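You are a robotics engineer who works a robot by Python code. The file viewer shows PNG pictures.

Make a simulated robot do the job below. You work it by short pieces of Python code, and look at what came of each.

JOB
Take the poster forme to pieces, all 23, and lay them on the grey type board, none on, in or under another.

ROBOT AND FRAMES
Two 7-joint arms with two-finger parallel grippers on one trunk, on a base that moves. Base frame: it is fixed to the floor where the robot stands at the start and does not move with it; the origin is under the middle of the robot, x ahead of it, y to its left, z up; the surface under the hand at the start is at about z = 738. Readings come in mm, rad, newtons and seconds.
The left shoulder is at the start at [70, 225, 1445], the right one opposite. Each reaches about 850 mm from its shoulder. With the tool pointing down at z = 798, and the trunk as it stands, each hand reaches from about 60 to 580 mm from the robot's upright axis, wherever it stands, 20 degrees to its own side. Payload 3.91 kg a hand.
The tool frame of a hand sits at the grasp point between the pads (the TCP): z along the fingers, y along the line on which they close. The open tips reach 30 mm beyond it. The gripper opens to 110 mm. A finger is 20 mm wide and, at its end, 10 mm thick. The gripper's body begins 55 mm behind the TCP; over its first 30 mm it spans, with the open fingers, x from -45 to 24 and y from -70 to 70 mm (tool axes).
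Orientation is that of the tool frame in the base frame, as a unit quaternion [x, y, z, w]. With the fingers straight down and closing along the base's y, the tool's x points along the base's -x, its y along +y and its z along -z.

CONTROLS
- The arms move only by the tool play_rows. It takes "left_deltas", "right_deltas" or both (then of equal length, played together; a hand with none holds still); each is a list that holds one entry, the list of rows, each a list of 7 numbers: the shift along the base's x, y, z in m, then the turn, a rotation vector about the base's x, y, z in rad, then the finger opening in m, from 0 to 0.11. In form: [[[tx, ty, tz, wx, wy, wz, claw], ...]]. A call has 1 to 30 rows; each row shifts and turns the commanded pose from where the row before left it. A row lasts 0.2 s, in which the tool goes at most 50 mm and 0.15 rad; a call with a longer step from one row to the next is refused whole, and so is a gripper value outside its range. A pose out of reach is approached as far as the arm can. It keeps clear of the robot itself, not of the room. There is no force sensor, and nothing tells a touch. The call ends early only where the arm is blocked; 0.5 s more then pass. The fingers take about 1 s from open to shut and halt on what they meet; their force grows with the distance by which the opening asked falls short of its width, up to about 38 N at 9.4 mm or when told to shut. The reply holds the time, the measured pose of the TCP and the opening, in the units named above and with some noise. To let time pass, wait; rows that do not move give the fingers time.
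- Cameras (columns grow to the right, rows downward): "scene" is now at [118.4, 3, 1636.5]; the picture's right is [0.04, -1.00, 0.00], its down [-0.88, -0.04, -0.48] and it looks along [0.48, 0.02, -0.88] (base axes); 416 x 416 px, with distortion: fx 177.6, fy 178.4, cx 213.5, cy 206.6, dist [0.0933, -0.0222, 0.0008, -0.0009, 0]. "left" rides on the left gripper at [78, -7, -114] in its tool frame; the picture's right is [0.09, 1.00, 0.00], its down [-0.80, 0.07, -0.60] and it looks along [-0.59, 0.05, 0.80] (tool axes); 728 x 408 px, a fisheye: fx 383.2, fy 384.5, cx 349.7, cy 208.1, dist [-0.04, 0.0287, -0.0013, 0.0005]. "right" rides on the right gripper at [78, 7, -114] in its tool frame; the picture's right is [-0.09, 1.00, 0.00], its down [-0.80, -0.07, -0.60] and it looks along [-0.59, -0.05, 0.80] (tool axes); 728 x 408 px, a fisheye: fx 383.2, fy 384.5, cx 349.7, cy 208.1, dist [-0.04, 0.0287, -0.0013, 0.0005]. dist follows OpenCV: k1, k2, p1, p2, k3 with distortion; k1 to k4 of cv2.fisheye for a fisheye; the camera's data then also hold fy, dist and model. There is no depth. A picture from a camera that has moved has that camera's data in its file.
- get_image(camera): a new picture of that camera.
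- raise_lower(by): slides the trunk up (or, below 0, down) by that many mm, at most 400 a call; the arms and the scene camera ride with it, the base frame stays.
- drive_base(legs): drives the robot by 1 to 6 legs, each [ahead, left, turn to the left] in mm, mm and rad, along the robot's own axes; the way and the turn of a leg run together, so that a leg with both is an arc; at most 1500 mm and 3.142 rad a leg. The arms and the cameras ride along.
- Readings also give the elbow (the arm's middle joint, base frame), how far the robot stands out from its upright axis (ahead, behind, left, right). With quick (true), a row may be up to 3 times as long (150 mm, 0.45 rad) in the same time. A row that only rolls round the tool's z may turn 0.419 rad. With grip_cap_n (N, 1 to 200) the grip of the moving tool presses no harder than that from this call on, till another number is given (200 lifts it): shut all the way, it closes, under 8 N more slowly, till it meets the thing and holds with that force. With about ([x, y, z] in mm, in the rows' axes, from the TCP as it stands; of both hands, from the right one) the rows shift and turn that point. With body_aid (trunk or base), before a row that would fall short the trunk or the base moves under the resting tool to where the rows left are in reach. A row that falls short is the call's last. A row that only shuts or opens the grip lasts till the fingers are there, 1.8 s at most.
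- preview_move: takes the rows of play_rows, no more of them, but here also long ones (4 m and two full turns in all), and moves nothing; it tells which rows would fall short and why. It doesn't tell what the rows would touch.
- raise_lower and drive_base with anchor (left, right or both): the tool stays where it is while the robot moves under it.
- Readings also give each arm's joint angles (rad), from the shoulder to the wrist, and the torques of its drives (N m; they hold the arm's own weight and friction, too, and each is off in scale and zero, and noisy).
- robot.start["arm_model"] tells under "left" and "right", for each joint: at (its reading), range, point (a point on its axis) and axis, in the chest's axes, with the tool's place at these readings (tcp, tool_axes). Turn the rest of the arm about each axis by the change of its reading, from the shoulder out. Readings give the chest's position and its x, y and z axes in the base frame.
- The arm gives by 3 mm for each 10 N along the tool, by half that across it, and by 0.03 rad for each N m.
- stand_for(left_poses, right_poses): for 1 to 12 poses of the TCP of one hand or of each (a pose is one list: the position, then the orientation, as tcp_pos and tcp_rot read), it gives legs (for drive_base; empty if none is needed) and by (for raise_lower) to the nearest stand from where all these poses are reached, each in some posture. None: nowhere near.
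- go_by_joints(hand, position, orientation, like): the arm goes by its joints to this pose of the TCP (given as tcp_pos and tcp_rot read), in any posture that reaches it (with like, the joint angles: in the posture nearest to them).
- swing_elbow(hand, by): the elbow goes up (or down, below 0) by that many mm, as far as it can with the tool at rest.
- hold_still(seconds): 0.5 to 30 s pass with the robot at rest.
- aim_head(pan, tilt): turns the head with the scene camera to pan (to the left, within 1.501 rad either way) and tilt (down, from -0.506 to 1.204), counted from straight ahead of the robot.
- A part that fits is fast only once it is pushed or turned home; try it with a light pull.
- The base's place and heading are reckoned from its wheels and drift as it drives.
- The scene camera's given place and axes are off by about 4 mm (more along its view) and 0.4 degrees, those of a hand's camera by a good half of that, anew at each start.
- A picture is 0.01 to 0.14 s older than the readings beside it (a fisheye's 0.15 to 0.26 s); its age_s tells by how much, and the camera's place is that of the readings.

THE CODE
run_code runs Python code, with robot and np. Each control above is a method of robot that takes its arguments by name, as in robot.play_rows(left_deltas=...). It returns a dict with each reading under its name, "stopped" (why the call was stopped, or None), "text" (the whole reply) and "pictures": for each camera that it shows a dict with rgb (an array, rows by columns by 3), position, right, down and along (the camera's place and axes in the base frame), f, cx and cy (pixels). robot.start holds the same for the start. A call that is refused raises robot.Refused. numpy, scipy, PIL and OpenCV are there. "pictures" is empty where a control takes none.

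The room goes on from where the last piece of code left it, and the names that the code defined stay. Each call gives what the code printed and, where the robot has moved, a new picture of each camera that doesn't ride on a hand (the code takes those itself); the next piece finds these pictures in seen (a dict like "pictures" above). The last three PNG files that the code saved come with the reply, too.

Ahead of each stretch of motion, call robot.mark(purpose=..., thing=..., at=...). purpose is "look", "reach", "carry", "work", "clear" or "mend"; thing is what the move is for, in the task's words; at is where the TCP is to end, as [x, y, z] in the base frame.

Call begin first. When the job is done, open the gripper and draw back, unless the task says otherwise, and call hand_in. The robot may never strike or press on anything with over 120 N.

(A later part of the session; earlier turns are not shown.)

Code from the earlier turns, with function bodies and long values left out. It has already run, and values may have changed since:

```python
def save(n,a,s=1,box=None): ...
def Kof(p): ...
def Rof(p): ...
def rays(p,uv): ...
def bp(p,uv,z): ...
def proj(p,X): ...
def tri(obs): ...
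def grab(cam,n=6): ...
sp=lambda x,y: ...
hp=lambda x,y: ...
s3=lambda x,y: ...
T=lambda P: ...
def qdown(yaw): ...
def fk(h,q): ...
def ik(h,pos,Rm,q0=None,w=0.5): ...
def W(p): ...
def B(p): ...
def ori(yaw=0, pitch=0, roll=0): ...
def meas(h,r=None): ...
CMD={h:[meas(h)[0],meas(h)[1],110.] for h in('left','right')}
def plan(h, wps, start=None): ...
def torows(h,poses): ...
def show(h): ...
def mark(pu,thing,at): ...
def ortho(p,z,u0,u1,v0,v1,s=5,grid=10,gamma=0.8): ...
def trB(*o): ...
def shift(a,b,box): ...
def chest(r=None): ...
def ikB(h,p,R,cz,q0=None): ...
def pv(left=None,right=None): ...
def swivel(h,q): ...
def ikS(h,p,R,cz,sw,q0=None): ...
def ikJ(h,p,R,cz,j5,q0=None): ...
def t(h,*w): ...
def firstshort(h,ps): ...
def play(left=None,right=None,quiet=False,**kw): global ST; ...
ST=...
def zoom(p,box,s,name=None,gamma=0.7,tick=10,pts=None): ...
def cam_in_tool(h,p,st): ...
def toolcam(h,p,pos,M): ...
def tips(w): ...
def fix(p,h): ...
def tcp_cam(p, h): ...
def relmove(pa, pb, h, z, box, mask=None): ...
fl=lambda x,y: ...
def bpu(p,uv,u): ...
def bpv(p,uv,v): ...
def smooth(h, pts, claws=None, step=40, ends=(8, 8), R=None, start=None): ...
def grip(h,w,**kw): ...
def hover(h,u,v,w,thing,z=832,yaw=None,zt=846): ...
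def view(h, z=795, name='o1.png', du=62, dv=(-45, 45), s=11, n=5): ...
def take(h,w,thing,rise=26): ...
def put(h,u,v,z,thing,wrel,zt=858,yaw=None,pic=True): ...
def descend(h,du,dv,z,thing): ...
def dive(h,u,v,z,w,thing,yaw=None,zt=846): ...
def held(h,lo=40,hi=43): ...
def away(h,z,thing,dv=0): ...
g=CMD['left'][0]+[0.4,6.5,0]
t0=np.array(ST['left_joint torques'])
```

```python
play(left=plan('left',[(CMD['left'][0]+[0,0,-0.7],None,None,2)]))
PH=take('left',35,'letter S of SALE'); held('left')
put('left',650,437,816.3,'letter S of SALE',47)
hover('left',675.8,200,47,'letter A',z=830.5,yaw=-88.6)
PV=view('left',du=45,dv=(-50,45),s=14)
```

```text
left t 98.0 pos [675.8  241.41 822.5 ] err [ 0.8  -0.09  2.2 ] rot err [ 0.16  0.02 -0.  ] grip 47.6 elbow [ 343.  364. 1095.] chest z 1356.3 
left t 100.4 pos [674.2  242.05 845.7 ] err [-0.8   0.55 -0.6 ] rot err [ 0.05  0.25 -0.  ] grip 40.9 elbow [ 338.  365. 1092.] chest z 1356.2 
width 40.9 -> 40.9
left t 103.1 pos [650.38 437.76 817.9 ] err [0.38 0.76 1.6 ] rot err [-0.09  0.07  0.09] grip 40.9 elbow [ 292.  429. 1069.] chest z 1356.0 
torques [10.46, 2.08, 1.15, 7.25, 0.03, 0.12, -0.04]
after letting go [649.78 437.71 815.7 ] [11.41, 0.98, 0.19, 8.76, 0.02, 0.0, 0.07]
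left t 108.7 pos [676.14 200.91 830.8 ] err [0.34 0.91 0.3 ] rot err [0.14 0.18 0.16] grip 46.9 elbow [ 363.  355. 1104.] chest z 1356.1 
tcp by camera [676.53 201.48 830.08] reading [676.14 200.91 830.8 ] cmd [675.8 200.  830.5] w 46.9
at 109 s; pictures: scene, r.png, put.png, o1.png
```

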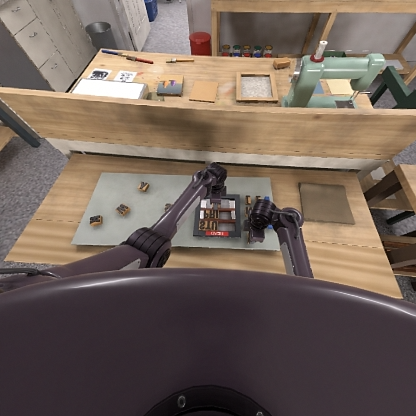

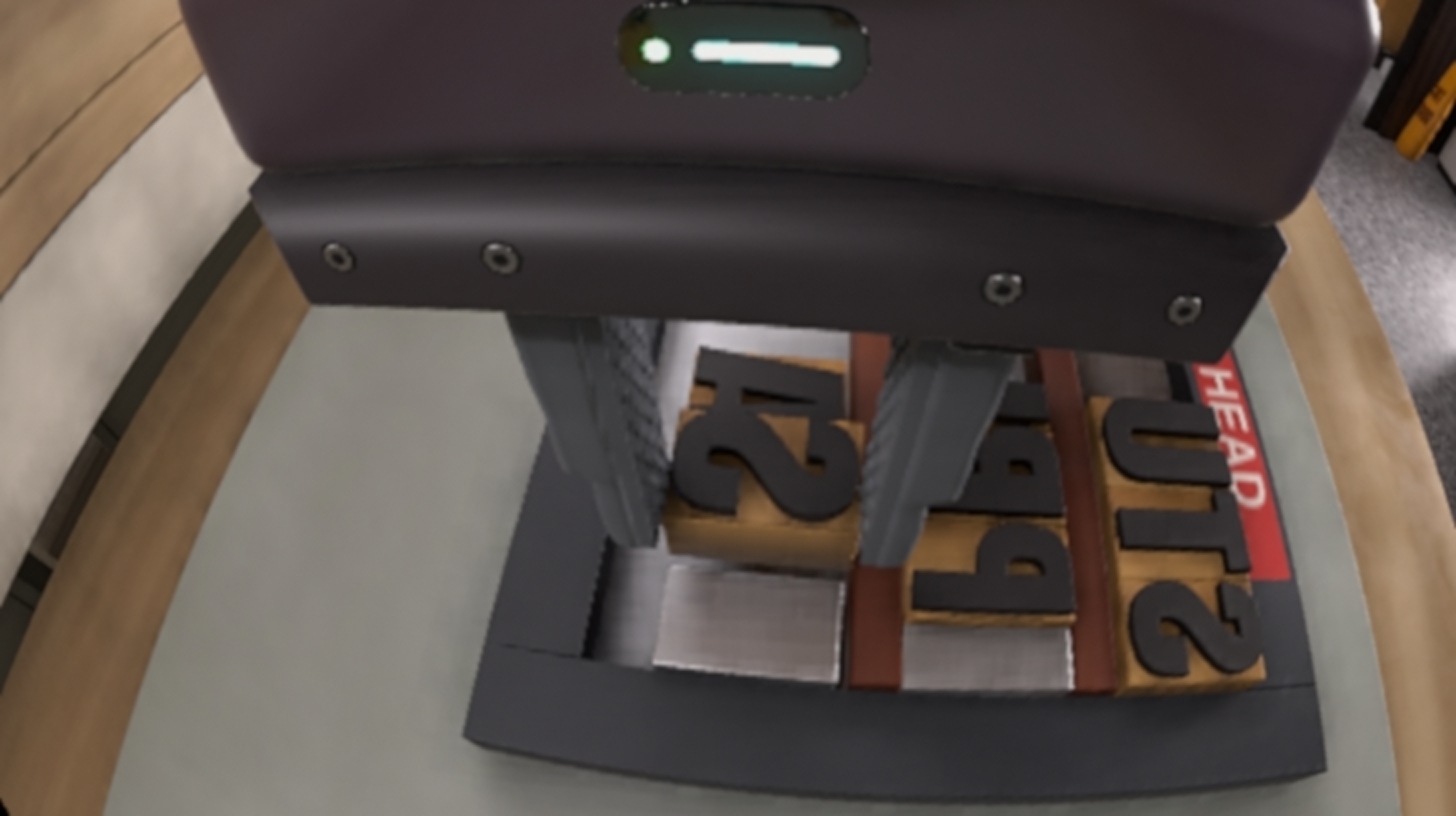

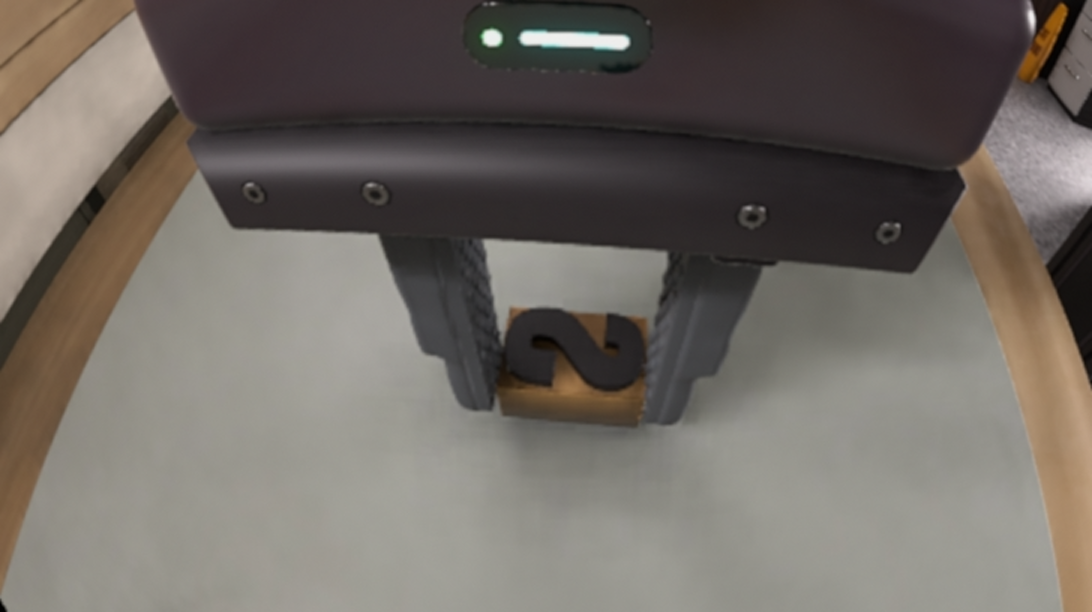

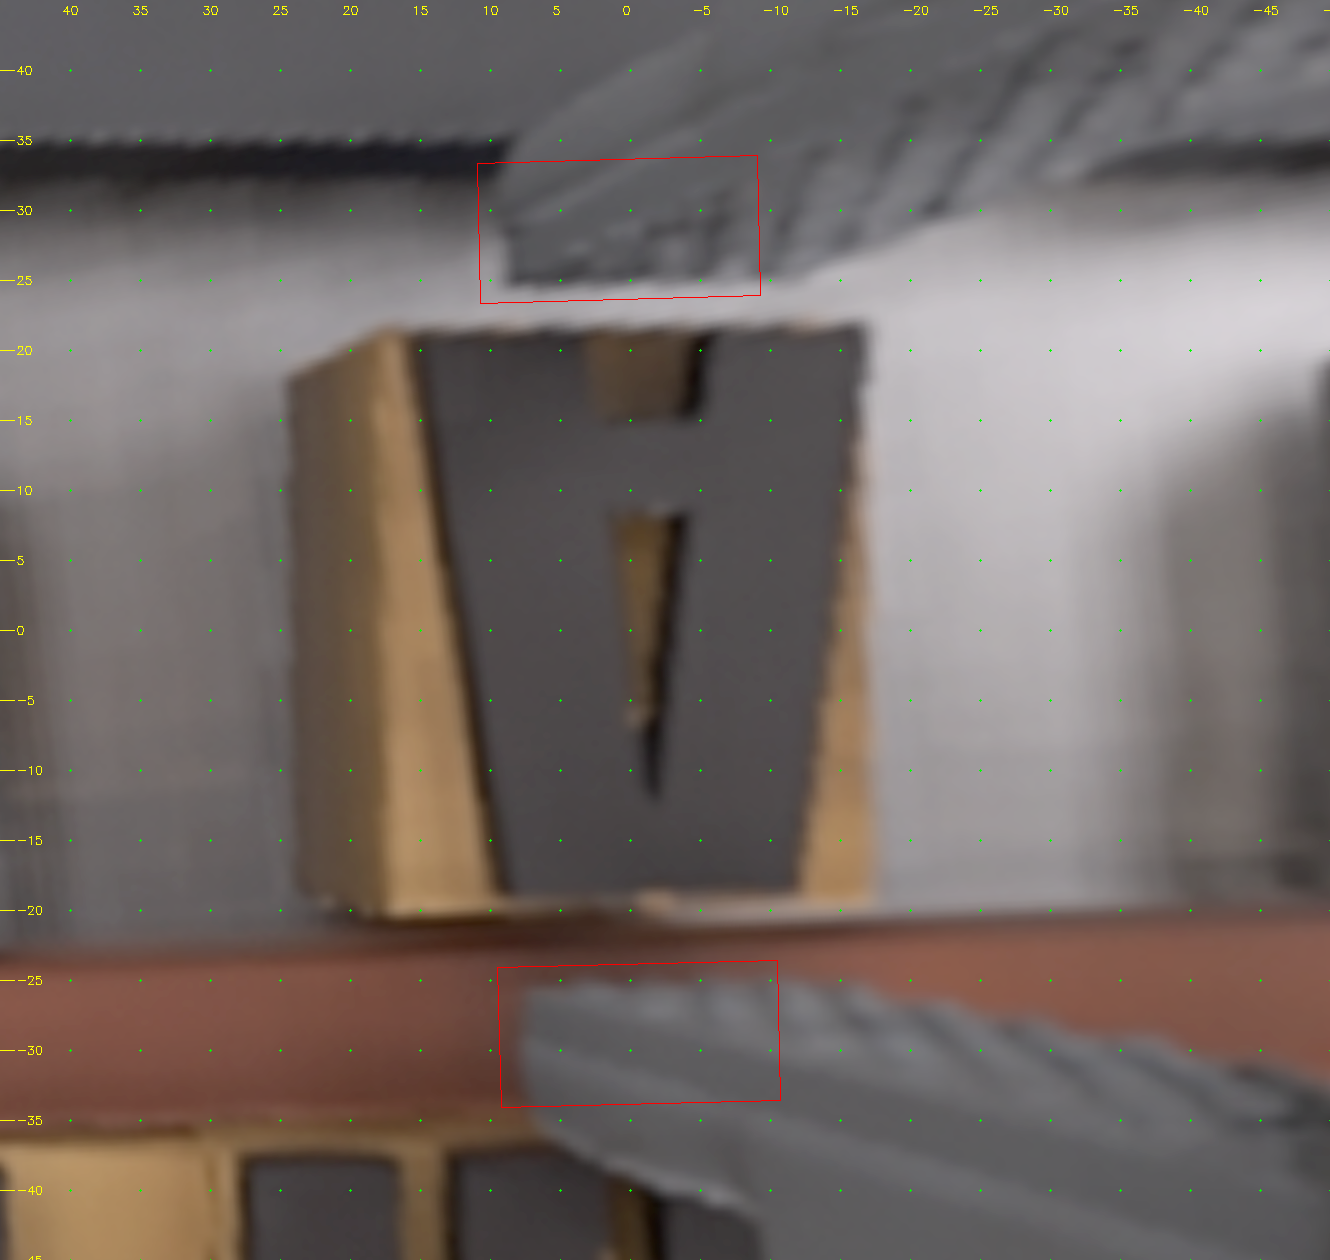

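```python
descend('left',1.2,0,821.2,'letter A')
PH=take('left',35,'letter A'); held('left')
put('left',650,381,816.6,'letter A',47)
hover('left',619.2,243.5,47,'letter P',z=830.5,yaw=-89.3)
PV=view('left',du=45,dv=(-50,45),s=14)
```

```text
left t 110.2 pos [677.83 199.89 821.7 ] err [ 0.83 -0.11  0.5 ] rot err [0.14 0.18 0.16] grip 46.9 elbow [ 369.  355. 1111.] chest z 1356.2 
torque change [ 0.   -1.08 -0.42 -1.27  0.06  0.22  0.02]
left t 112.3 pos [676.86 200.06 847.6 ] err [-0.14  0.06  0.4 ] rot err [ 0.18 -0.14  0.16] grip 41.0 elbow [ 354.  358. 1105.] chest z 1355.6 
width 41.0 -> 41.0
left t 115.2 pos [650.03 382.56 817.  ] err [0.03 1.56 0.4 ] rot err [ 0.18 -0.14  0.25] grip 41.0 elbow [ 304.  427. 1072.] chest z 1356.8 
torques [11.57, 0.7, 0.79, 7.98, -0.04, 0.06, 0.03]
after letting go [650.9  381.54 816.2 ] [11.92, -0.27, 0.65, 8.5, 0.03, -0.01, 0.04]
left t 119.1 pos [618.2  243.95 830.1 ] err [-1.    0.45 -0.4 ] rot err [ 0.07  0.09 -0.45] grip 47.1 elbow [ 298.  392. 1069.] chest z 1355.7 
tcp by camera [619.24 243.02 831.54] reading [618.2  243.95 830.1 ] cmd [619.2 243.5 830.5] w 47.1
at 119 s; pictures: scene, r.png, put.png, o1.png
```

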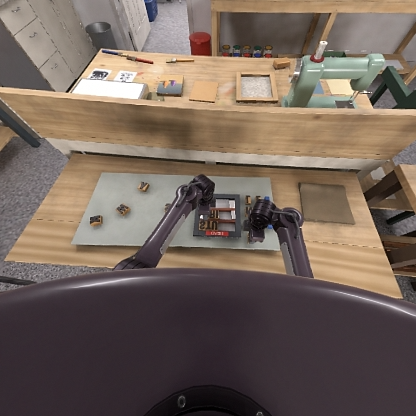

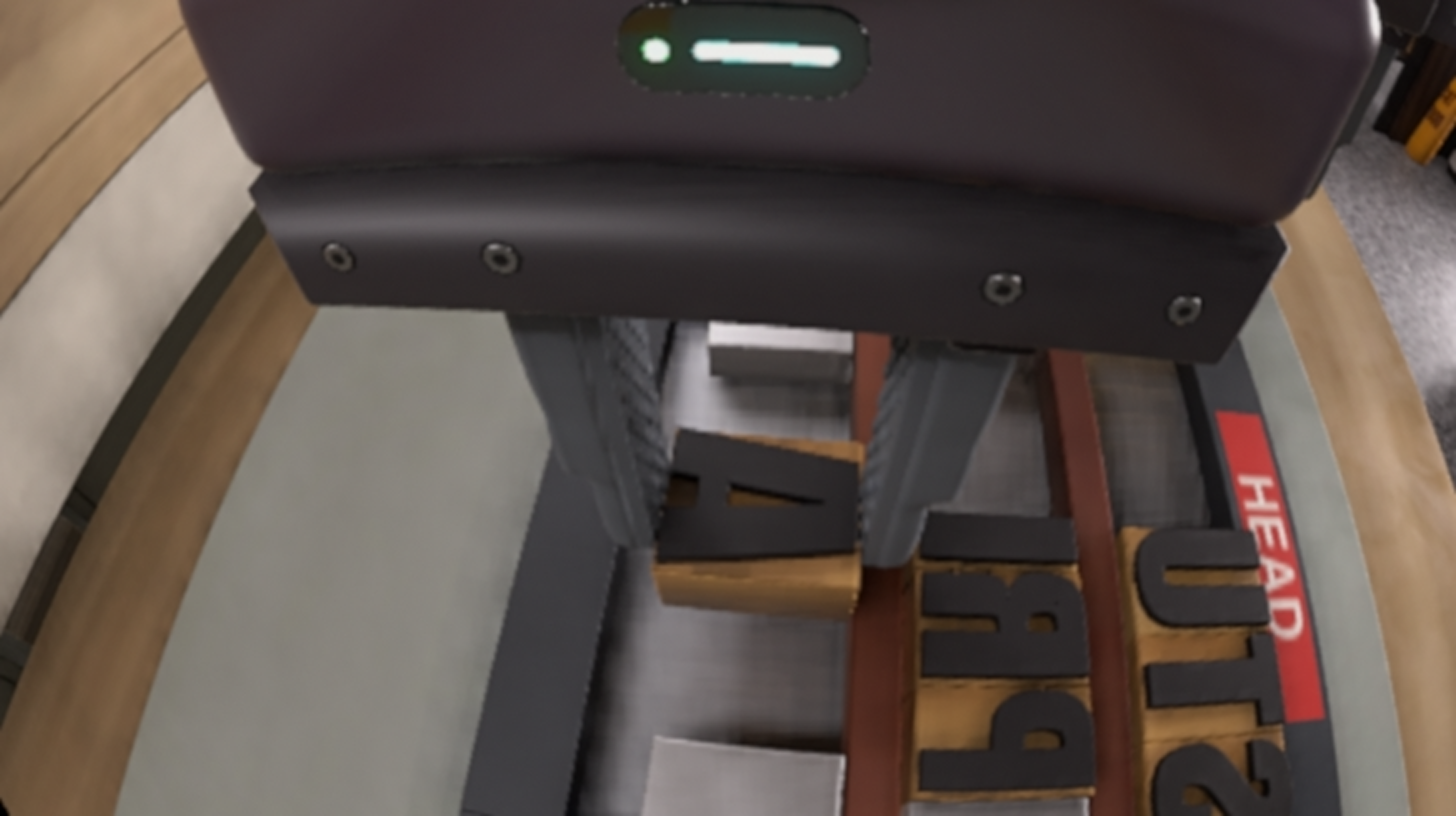

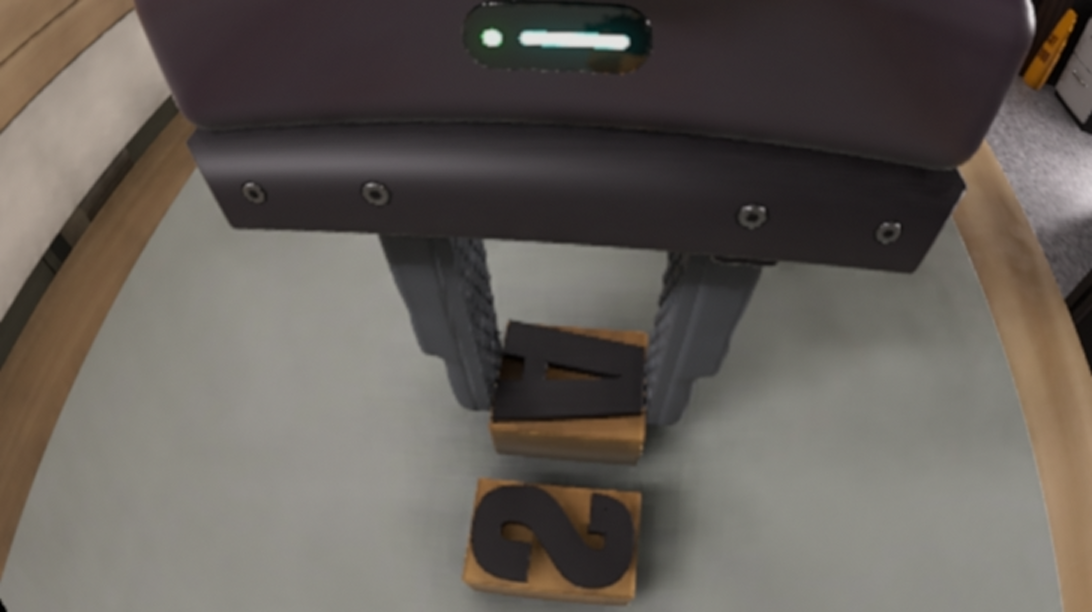

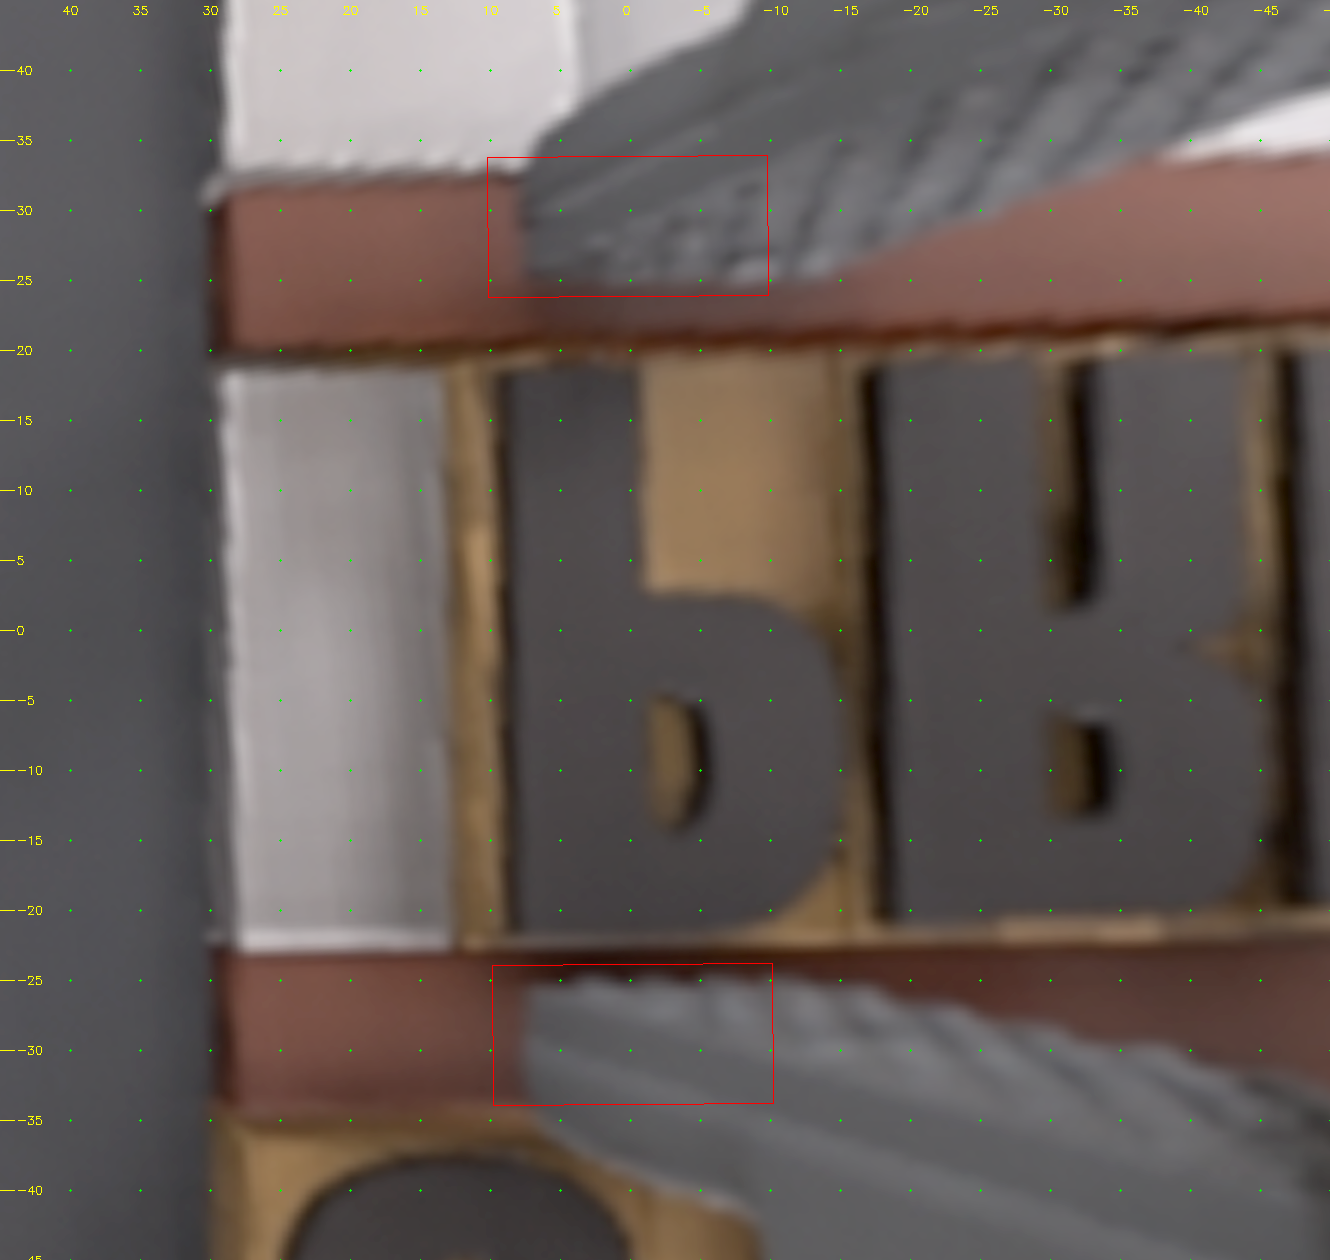

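```python
descend('left',-0.1,0,821.2,'letter P')
PH=take('left',35,'letter P'); held('left')
put('left',585,474,816.8,'letter P',47)
hover('left',619.8,214,47,'letter R',z=830.5,yaw=-89.3)
PV=view('left',du=45,dv=(-50,45),s=14)
```

```text
left t 120.3 pos [620.84 244.09 820.7 ] err [ 1.74  0.59 -0.5 ] rot err [ 0.    0.   -0.45] grip 47.1 elbow [ 299.  389. 1071.] chest z 1355.8 
torque change [-1.21  0.39  0.33 -1.33 -0.01  0.08  0.05]
left t 122.5 pos [619.63 243.59 847.  ] err [ 0.53  0.09 -0.2 ] rot err [0.23 0.11 0.22] grip 41.2 elbow [ 293.  388. 1069.] chest z 1355.7 
width 41.2 -> 41.2
left t 125.6 pos [586.27 474.53 817.2 ] err [1.27 0.53 0.4 ] rot err [ 0.25 -0.05 -0.23] grip 41.2 elbow [ 242.  441. 1058.] chest z 1355.4 
torques [8.56, 3.39, 1.42, 7.98, -0.09, 0.08, -0.01]
after letting go [586.05 474.58 817.4 ] [8.24, 2.57, 0.8, 8.69, -0.07, -0.03, 0.05]
left t 129.5 pos [621.11 213.87 829.2 ] err [ 1.31 -0.13 -1.3 ] rot err [ 0.14  0.18 -0.29] grip 46.9 elbow [ 309.  382. 1075.] chest z 1356.7 
tcp by camera [620.98 214.12 830.79] reading [621.11 213.87 829.2 ] cmd [619.8 214.  830.5] w 46.9
at 130 s; pictures: scene, r.png, put.png, o1.png
```

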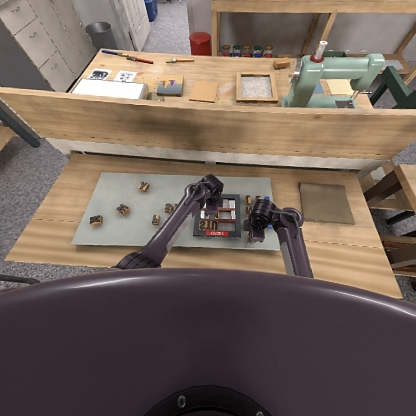

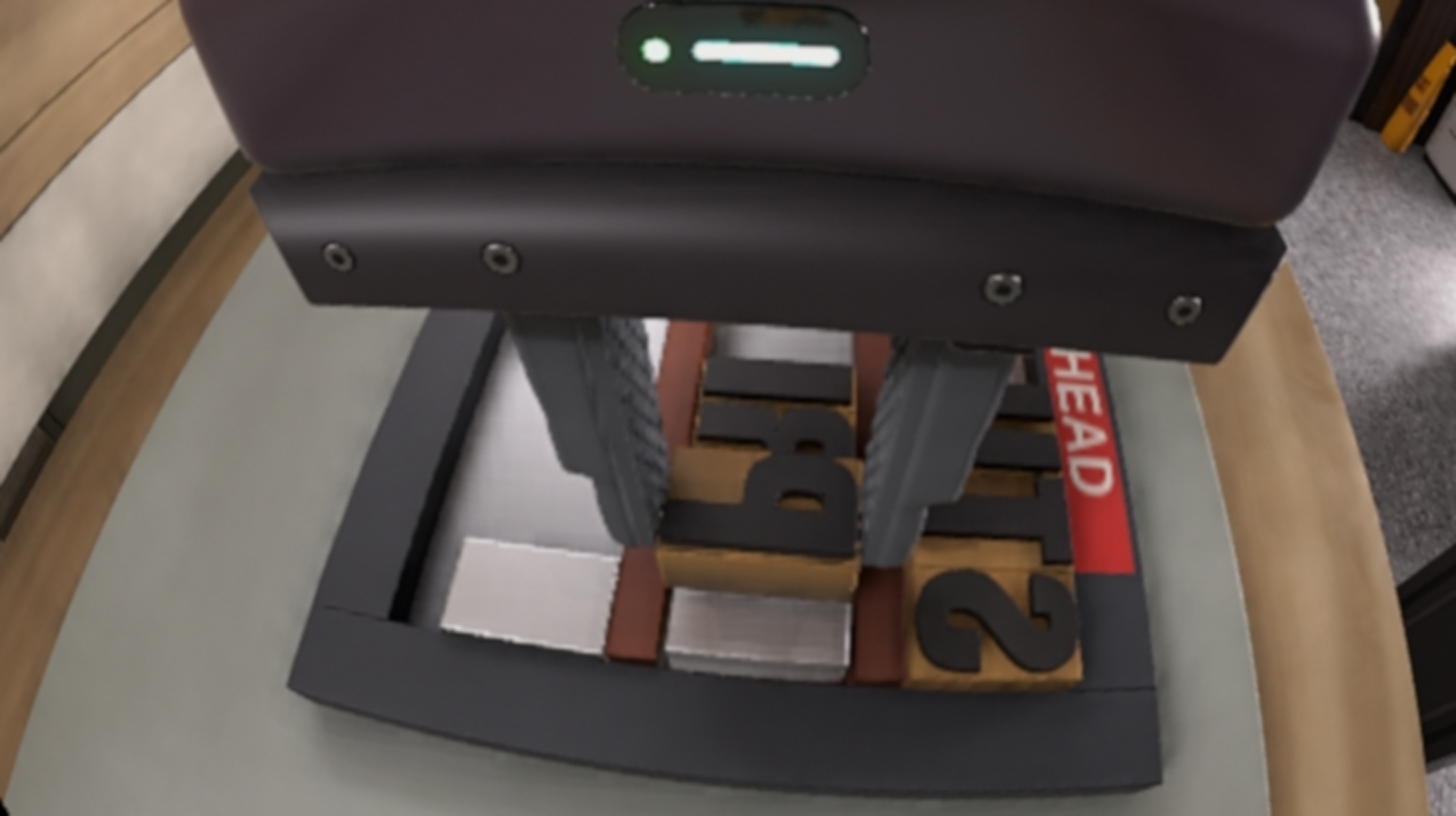

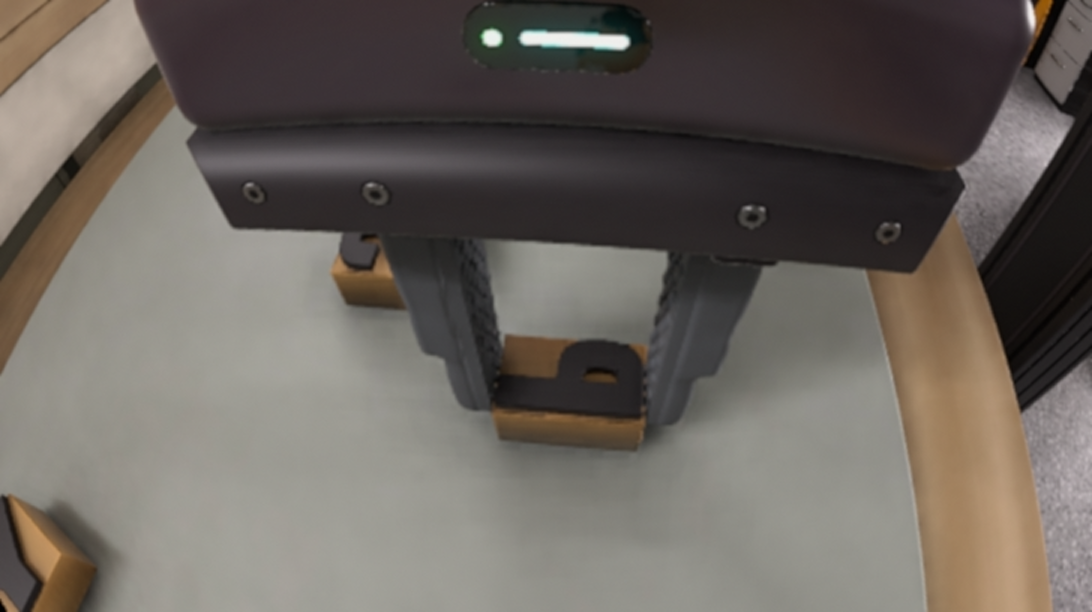

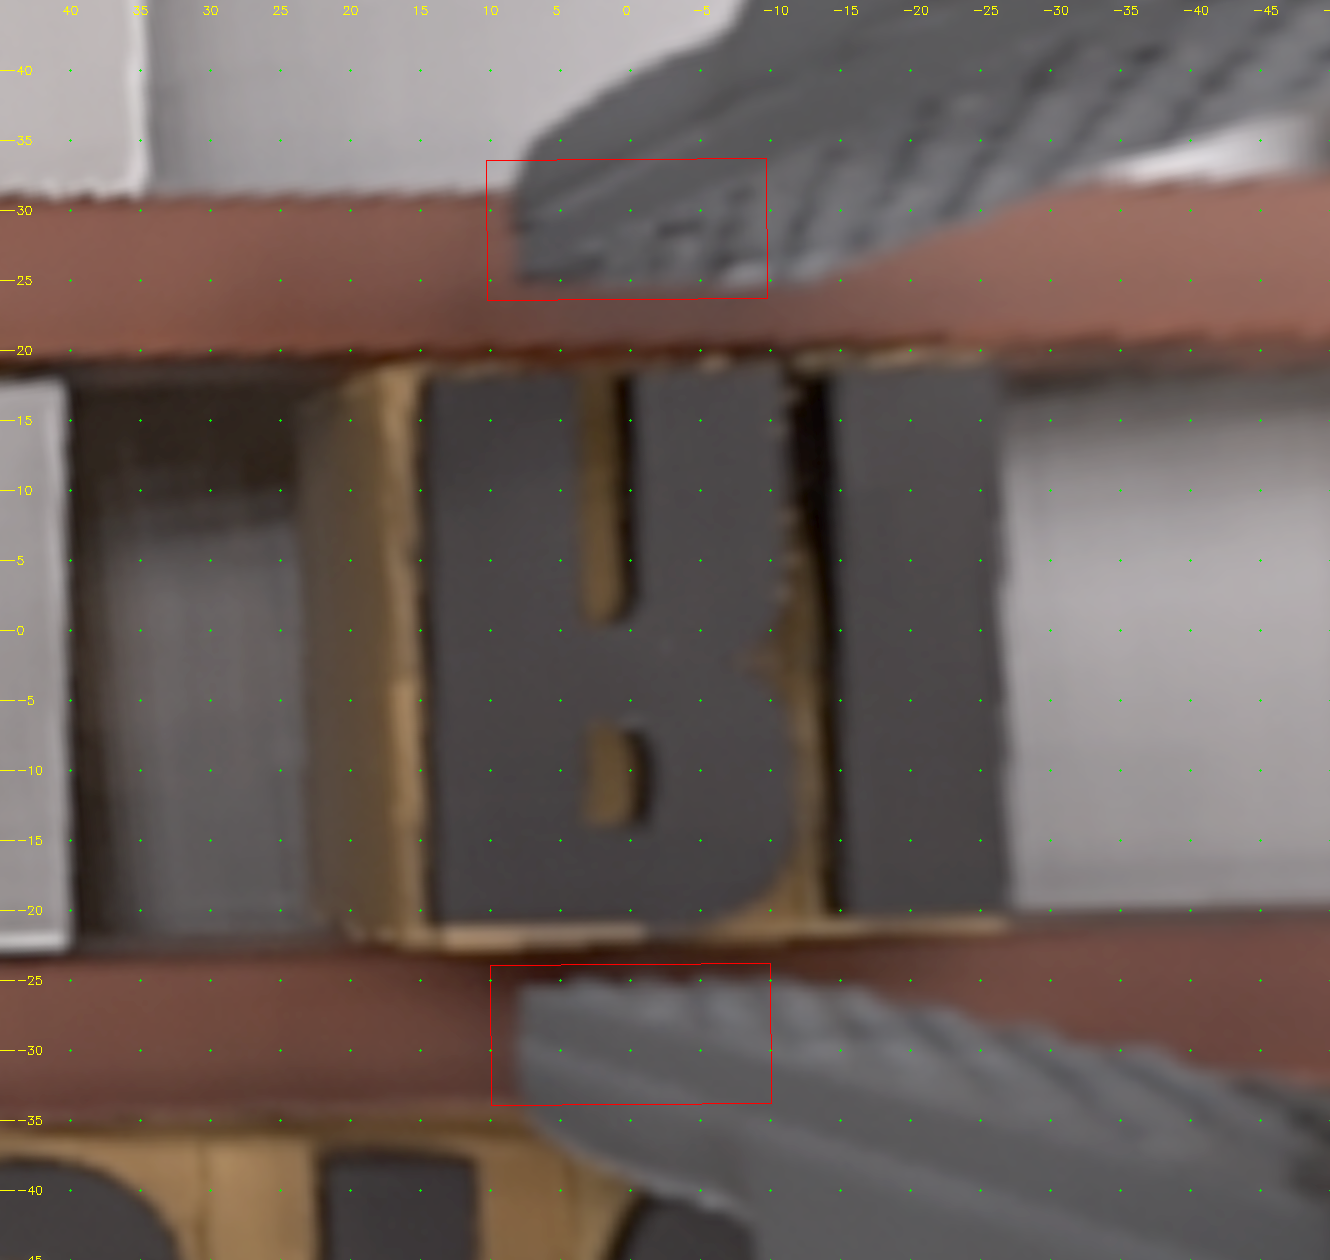

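```python
descend('left',0,2,821.2,'letter R')
PH=take('left',35,'letter R'); held('left')
put('left',585,427,816.6,'letter R',47,pic=False)
hover('left',620.2,194.5,47,'letter I of PRINT',z=830.5,yaw=-89)
PV=view('left',du=45,dv=(-50,45),s=14)
```

```text
left t 131.2 pos [619.81 216.23 821.8 ] err [0.01 0.23 0.6 ] rot err [ 0.    0.   -0.04] grip 46.8 elbow [ 309.  382. 1075.] chest z 1356.8 
torque change [-0.92  0.65  0.4  -0.9   0.09 -0.12  0.04]
left t 133.4 pos [621.32 218.87 847.1 ] err [ 1.52  2.87 -0.1 ] rot err [0.07 0.09 0.13] grip 40.8 elbow [ 303.  382. 1073.] chest z 1356.7 
width 40.8 -> 40.8
left t 136.3 pos [584.73 429.55 816.6 ] err [-0.27  2.55 -0.  ] rot err [0.23 0.11 0.34] grip 40.8 elbow [ 233.  433. 1056.] chest z 1355.5 
torques [8.95, 1.44, 0.31, 7.88, -0.02, 0.22, 0.02]
after letting go [584.66 427.37 816.3 ] [8.26, 1.19, 0.45, 8.93, 0.05, -0.02, 0.05]
left t 140.7 pos [620.12 194.57 829.2 ] err [-0.08  0.07 -1.3 ] rot err [ 0.18 -0.14 -0.17] grip 47.1 elbow [ 310.  370. 1078.] chest z 1355.5 
tcp by camera [619.77 195.08 827.85] reading [620.12 194.57 829.2 ] cmd [620.2 194.5 830.5] w 47.1
at 141 s; pictures: scene, r.png, o1.png
```

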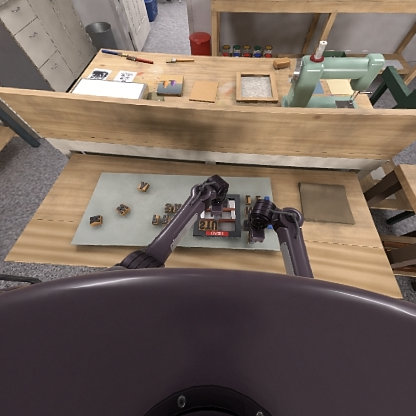

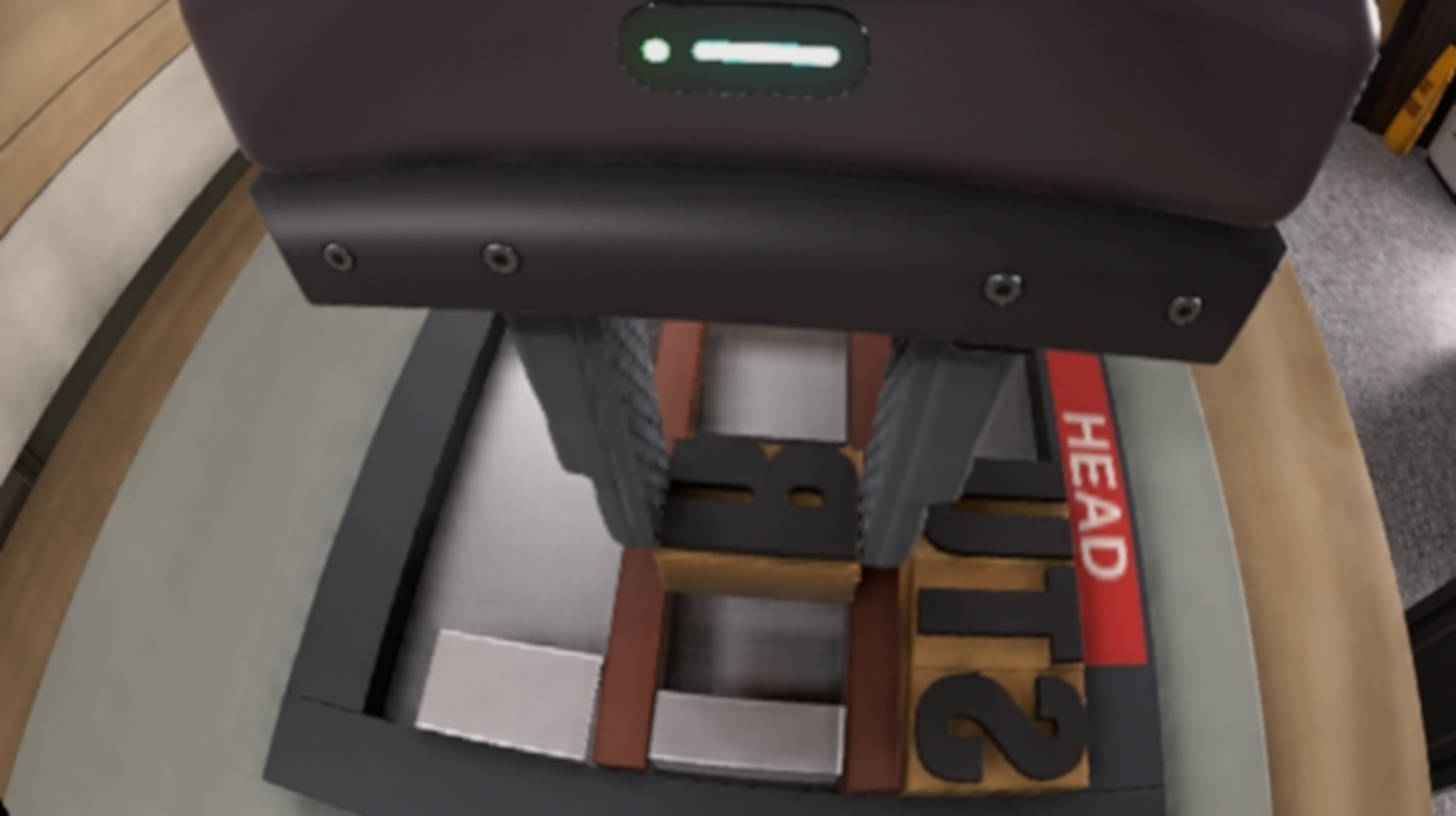

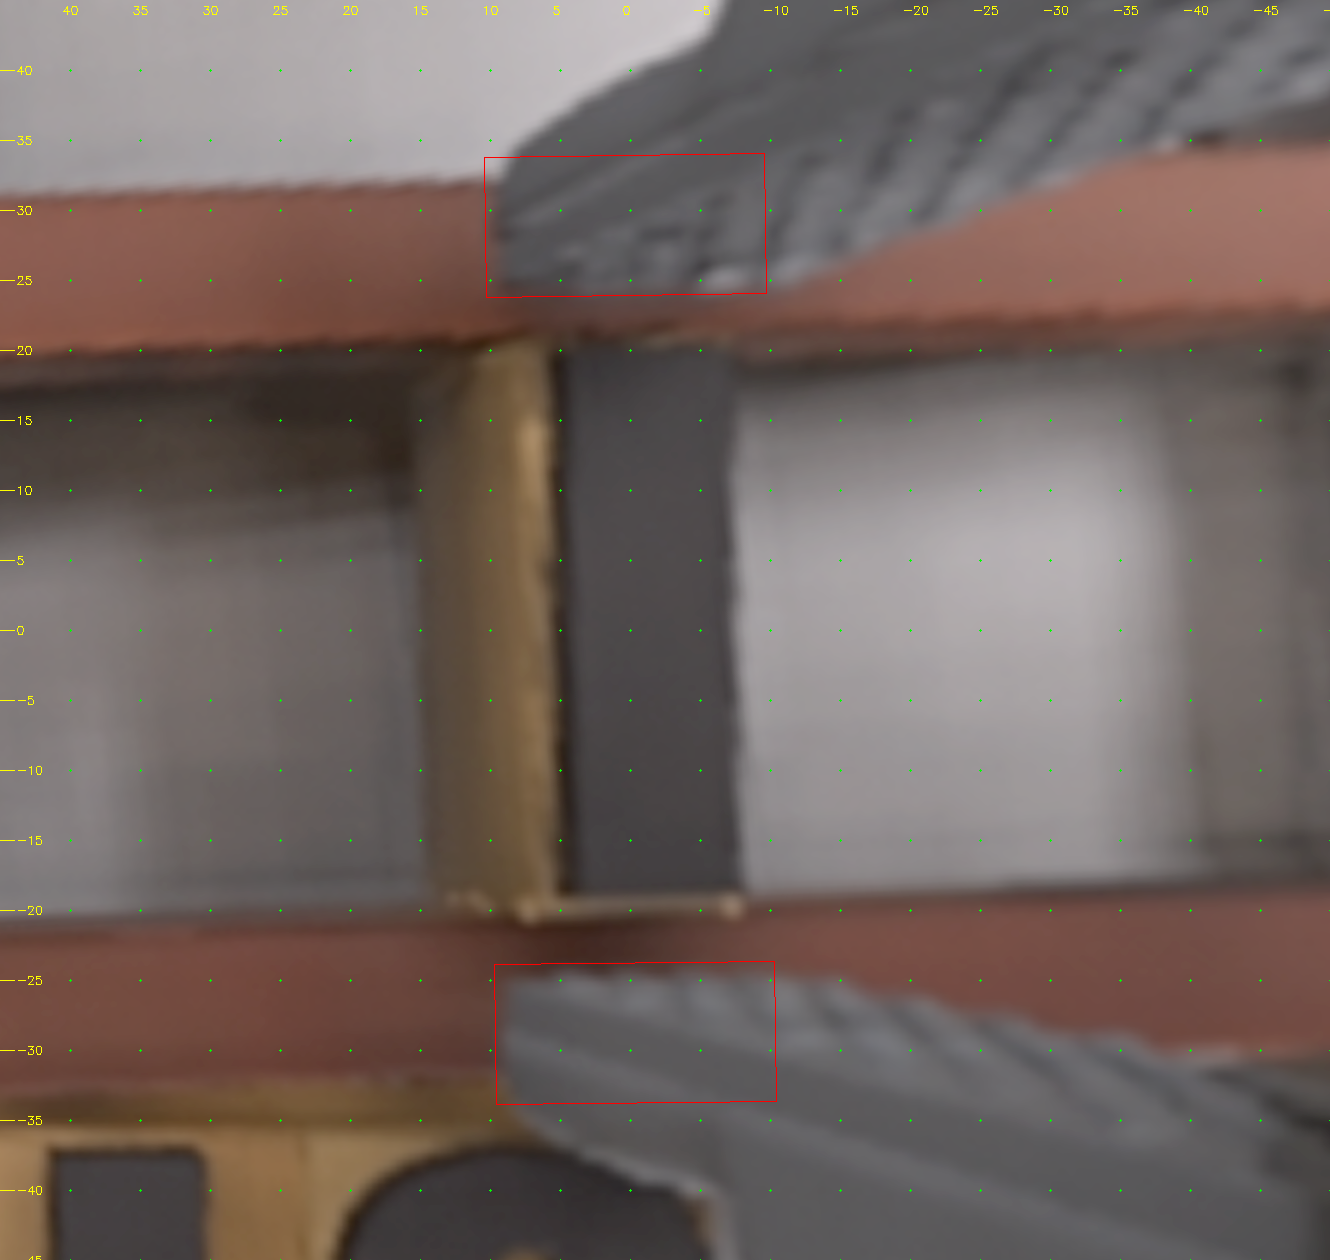

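```python
descend('left',0.7,0,821.2,'letter I of PRINT')
PH=take('left',35,'letter I of PRINT'); held('left')
put('left',585,385,816.6,'letter I of PRINT',49)
dive('left',563.4,258.5,821.2,49,'letter S of STUDIO')
PV=view('left',du=45,dv=(-50,45),s=14)
```

```text
left t 141.9 pos [621.5  195.22 822.1 ] err [0.6  0.72 0.9 ] rot err [ 0.18 -0.14 -0.17] grip 47.1 elbow [ 313.  373. 1079.] chest z 1355.6 
torque change [-0.46 -0.85 -0.15 -0.5  -0.01  0.14  0.1 ]
left t 144.2 pos [620.75 195.75 847.3 ] err [-0.15  1.25  0.1 ] rot err [ 0.09 -0.07 -0.17] grip 40.7 elbow [ 309.  368. 1076.] chest z 1355.5 
width 40.7 -> 40.7
left t 147.1 pos [585.72 385.19 816.8 ] err [0.72 0.19 0.2 ] rot err [ 0.    0.   -0.23] grip 40.7 elbow [ 237.  426. 1056.] chest z 1354.9 
torques [8.1, 0.24, 0.3, 8.1, -0.06, 0.17, 0.05]
after letting go [585.02 385.11 815.7 ] [8.99, 0.22, 0.87, 9.18, -0.12, -0.05, 0.02]
left t 150.6 pos [564.75 258.03 822.6 ] err [ 1.35 -0.47  1.4 ] rot err [ 0.    0.   -0.23] grip 49.1 elbow [ 243.  411. 1061.] chest z 1355.2 
torques [8.66, -3.07, 0.19, 8.56, -0.01, 0.18, 0.05]
tcp by camera [564.81 257.45 822.28] reading [564.75 258.03 822.6 ] cmd [563.4 258.5 821.2] w 49.1
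at 151 s; pictures: scene, r.png, put.png, o1.png
```

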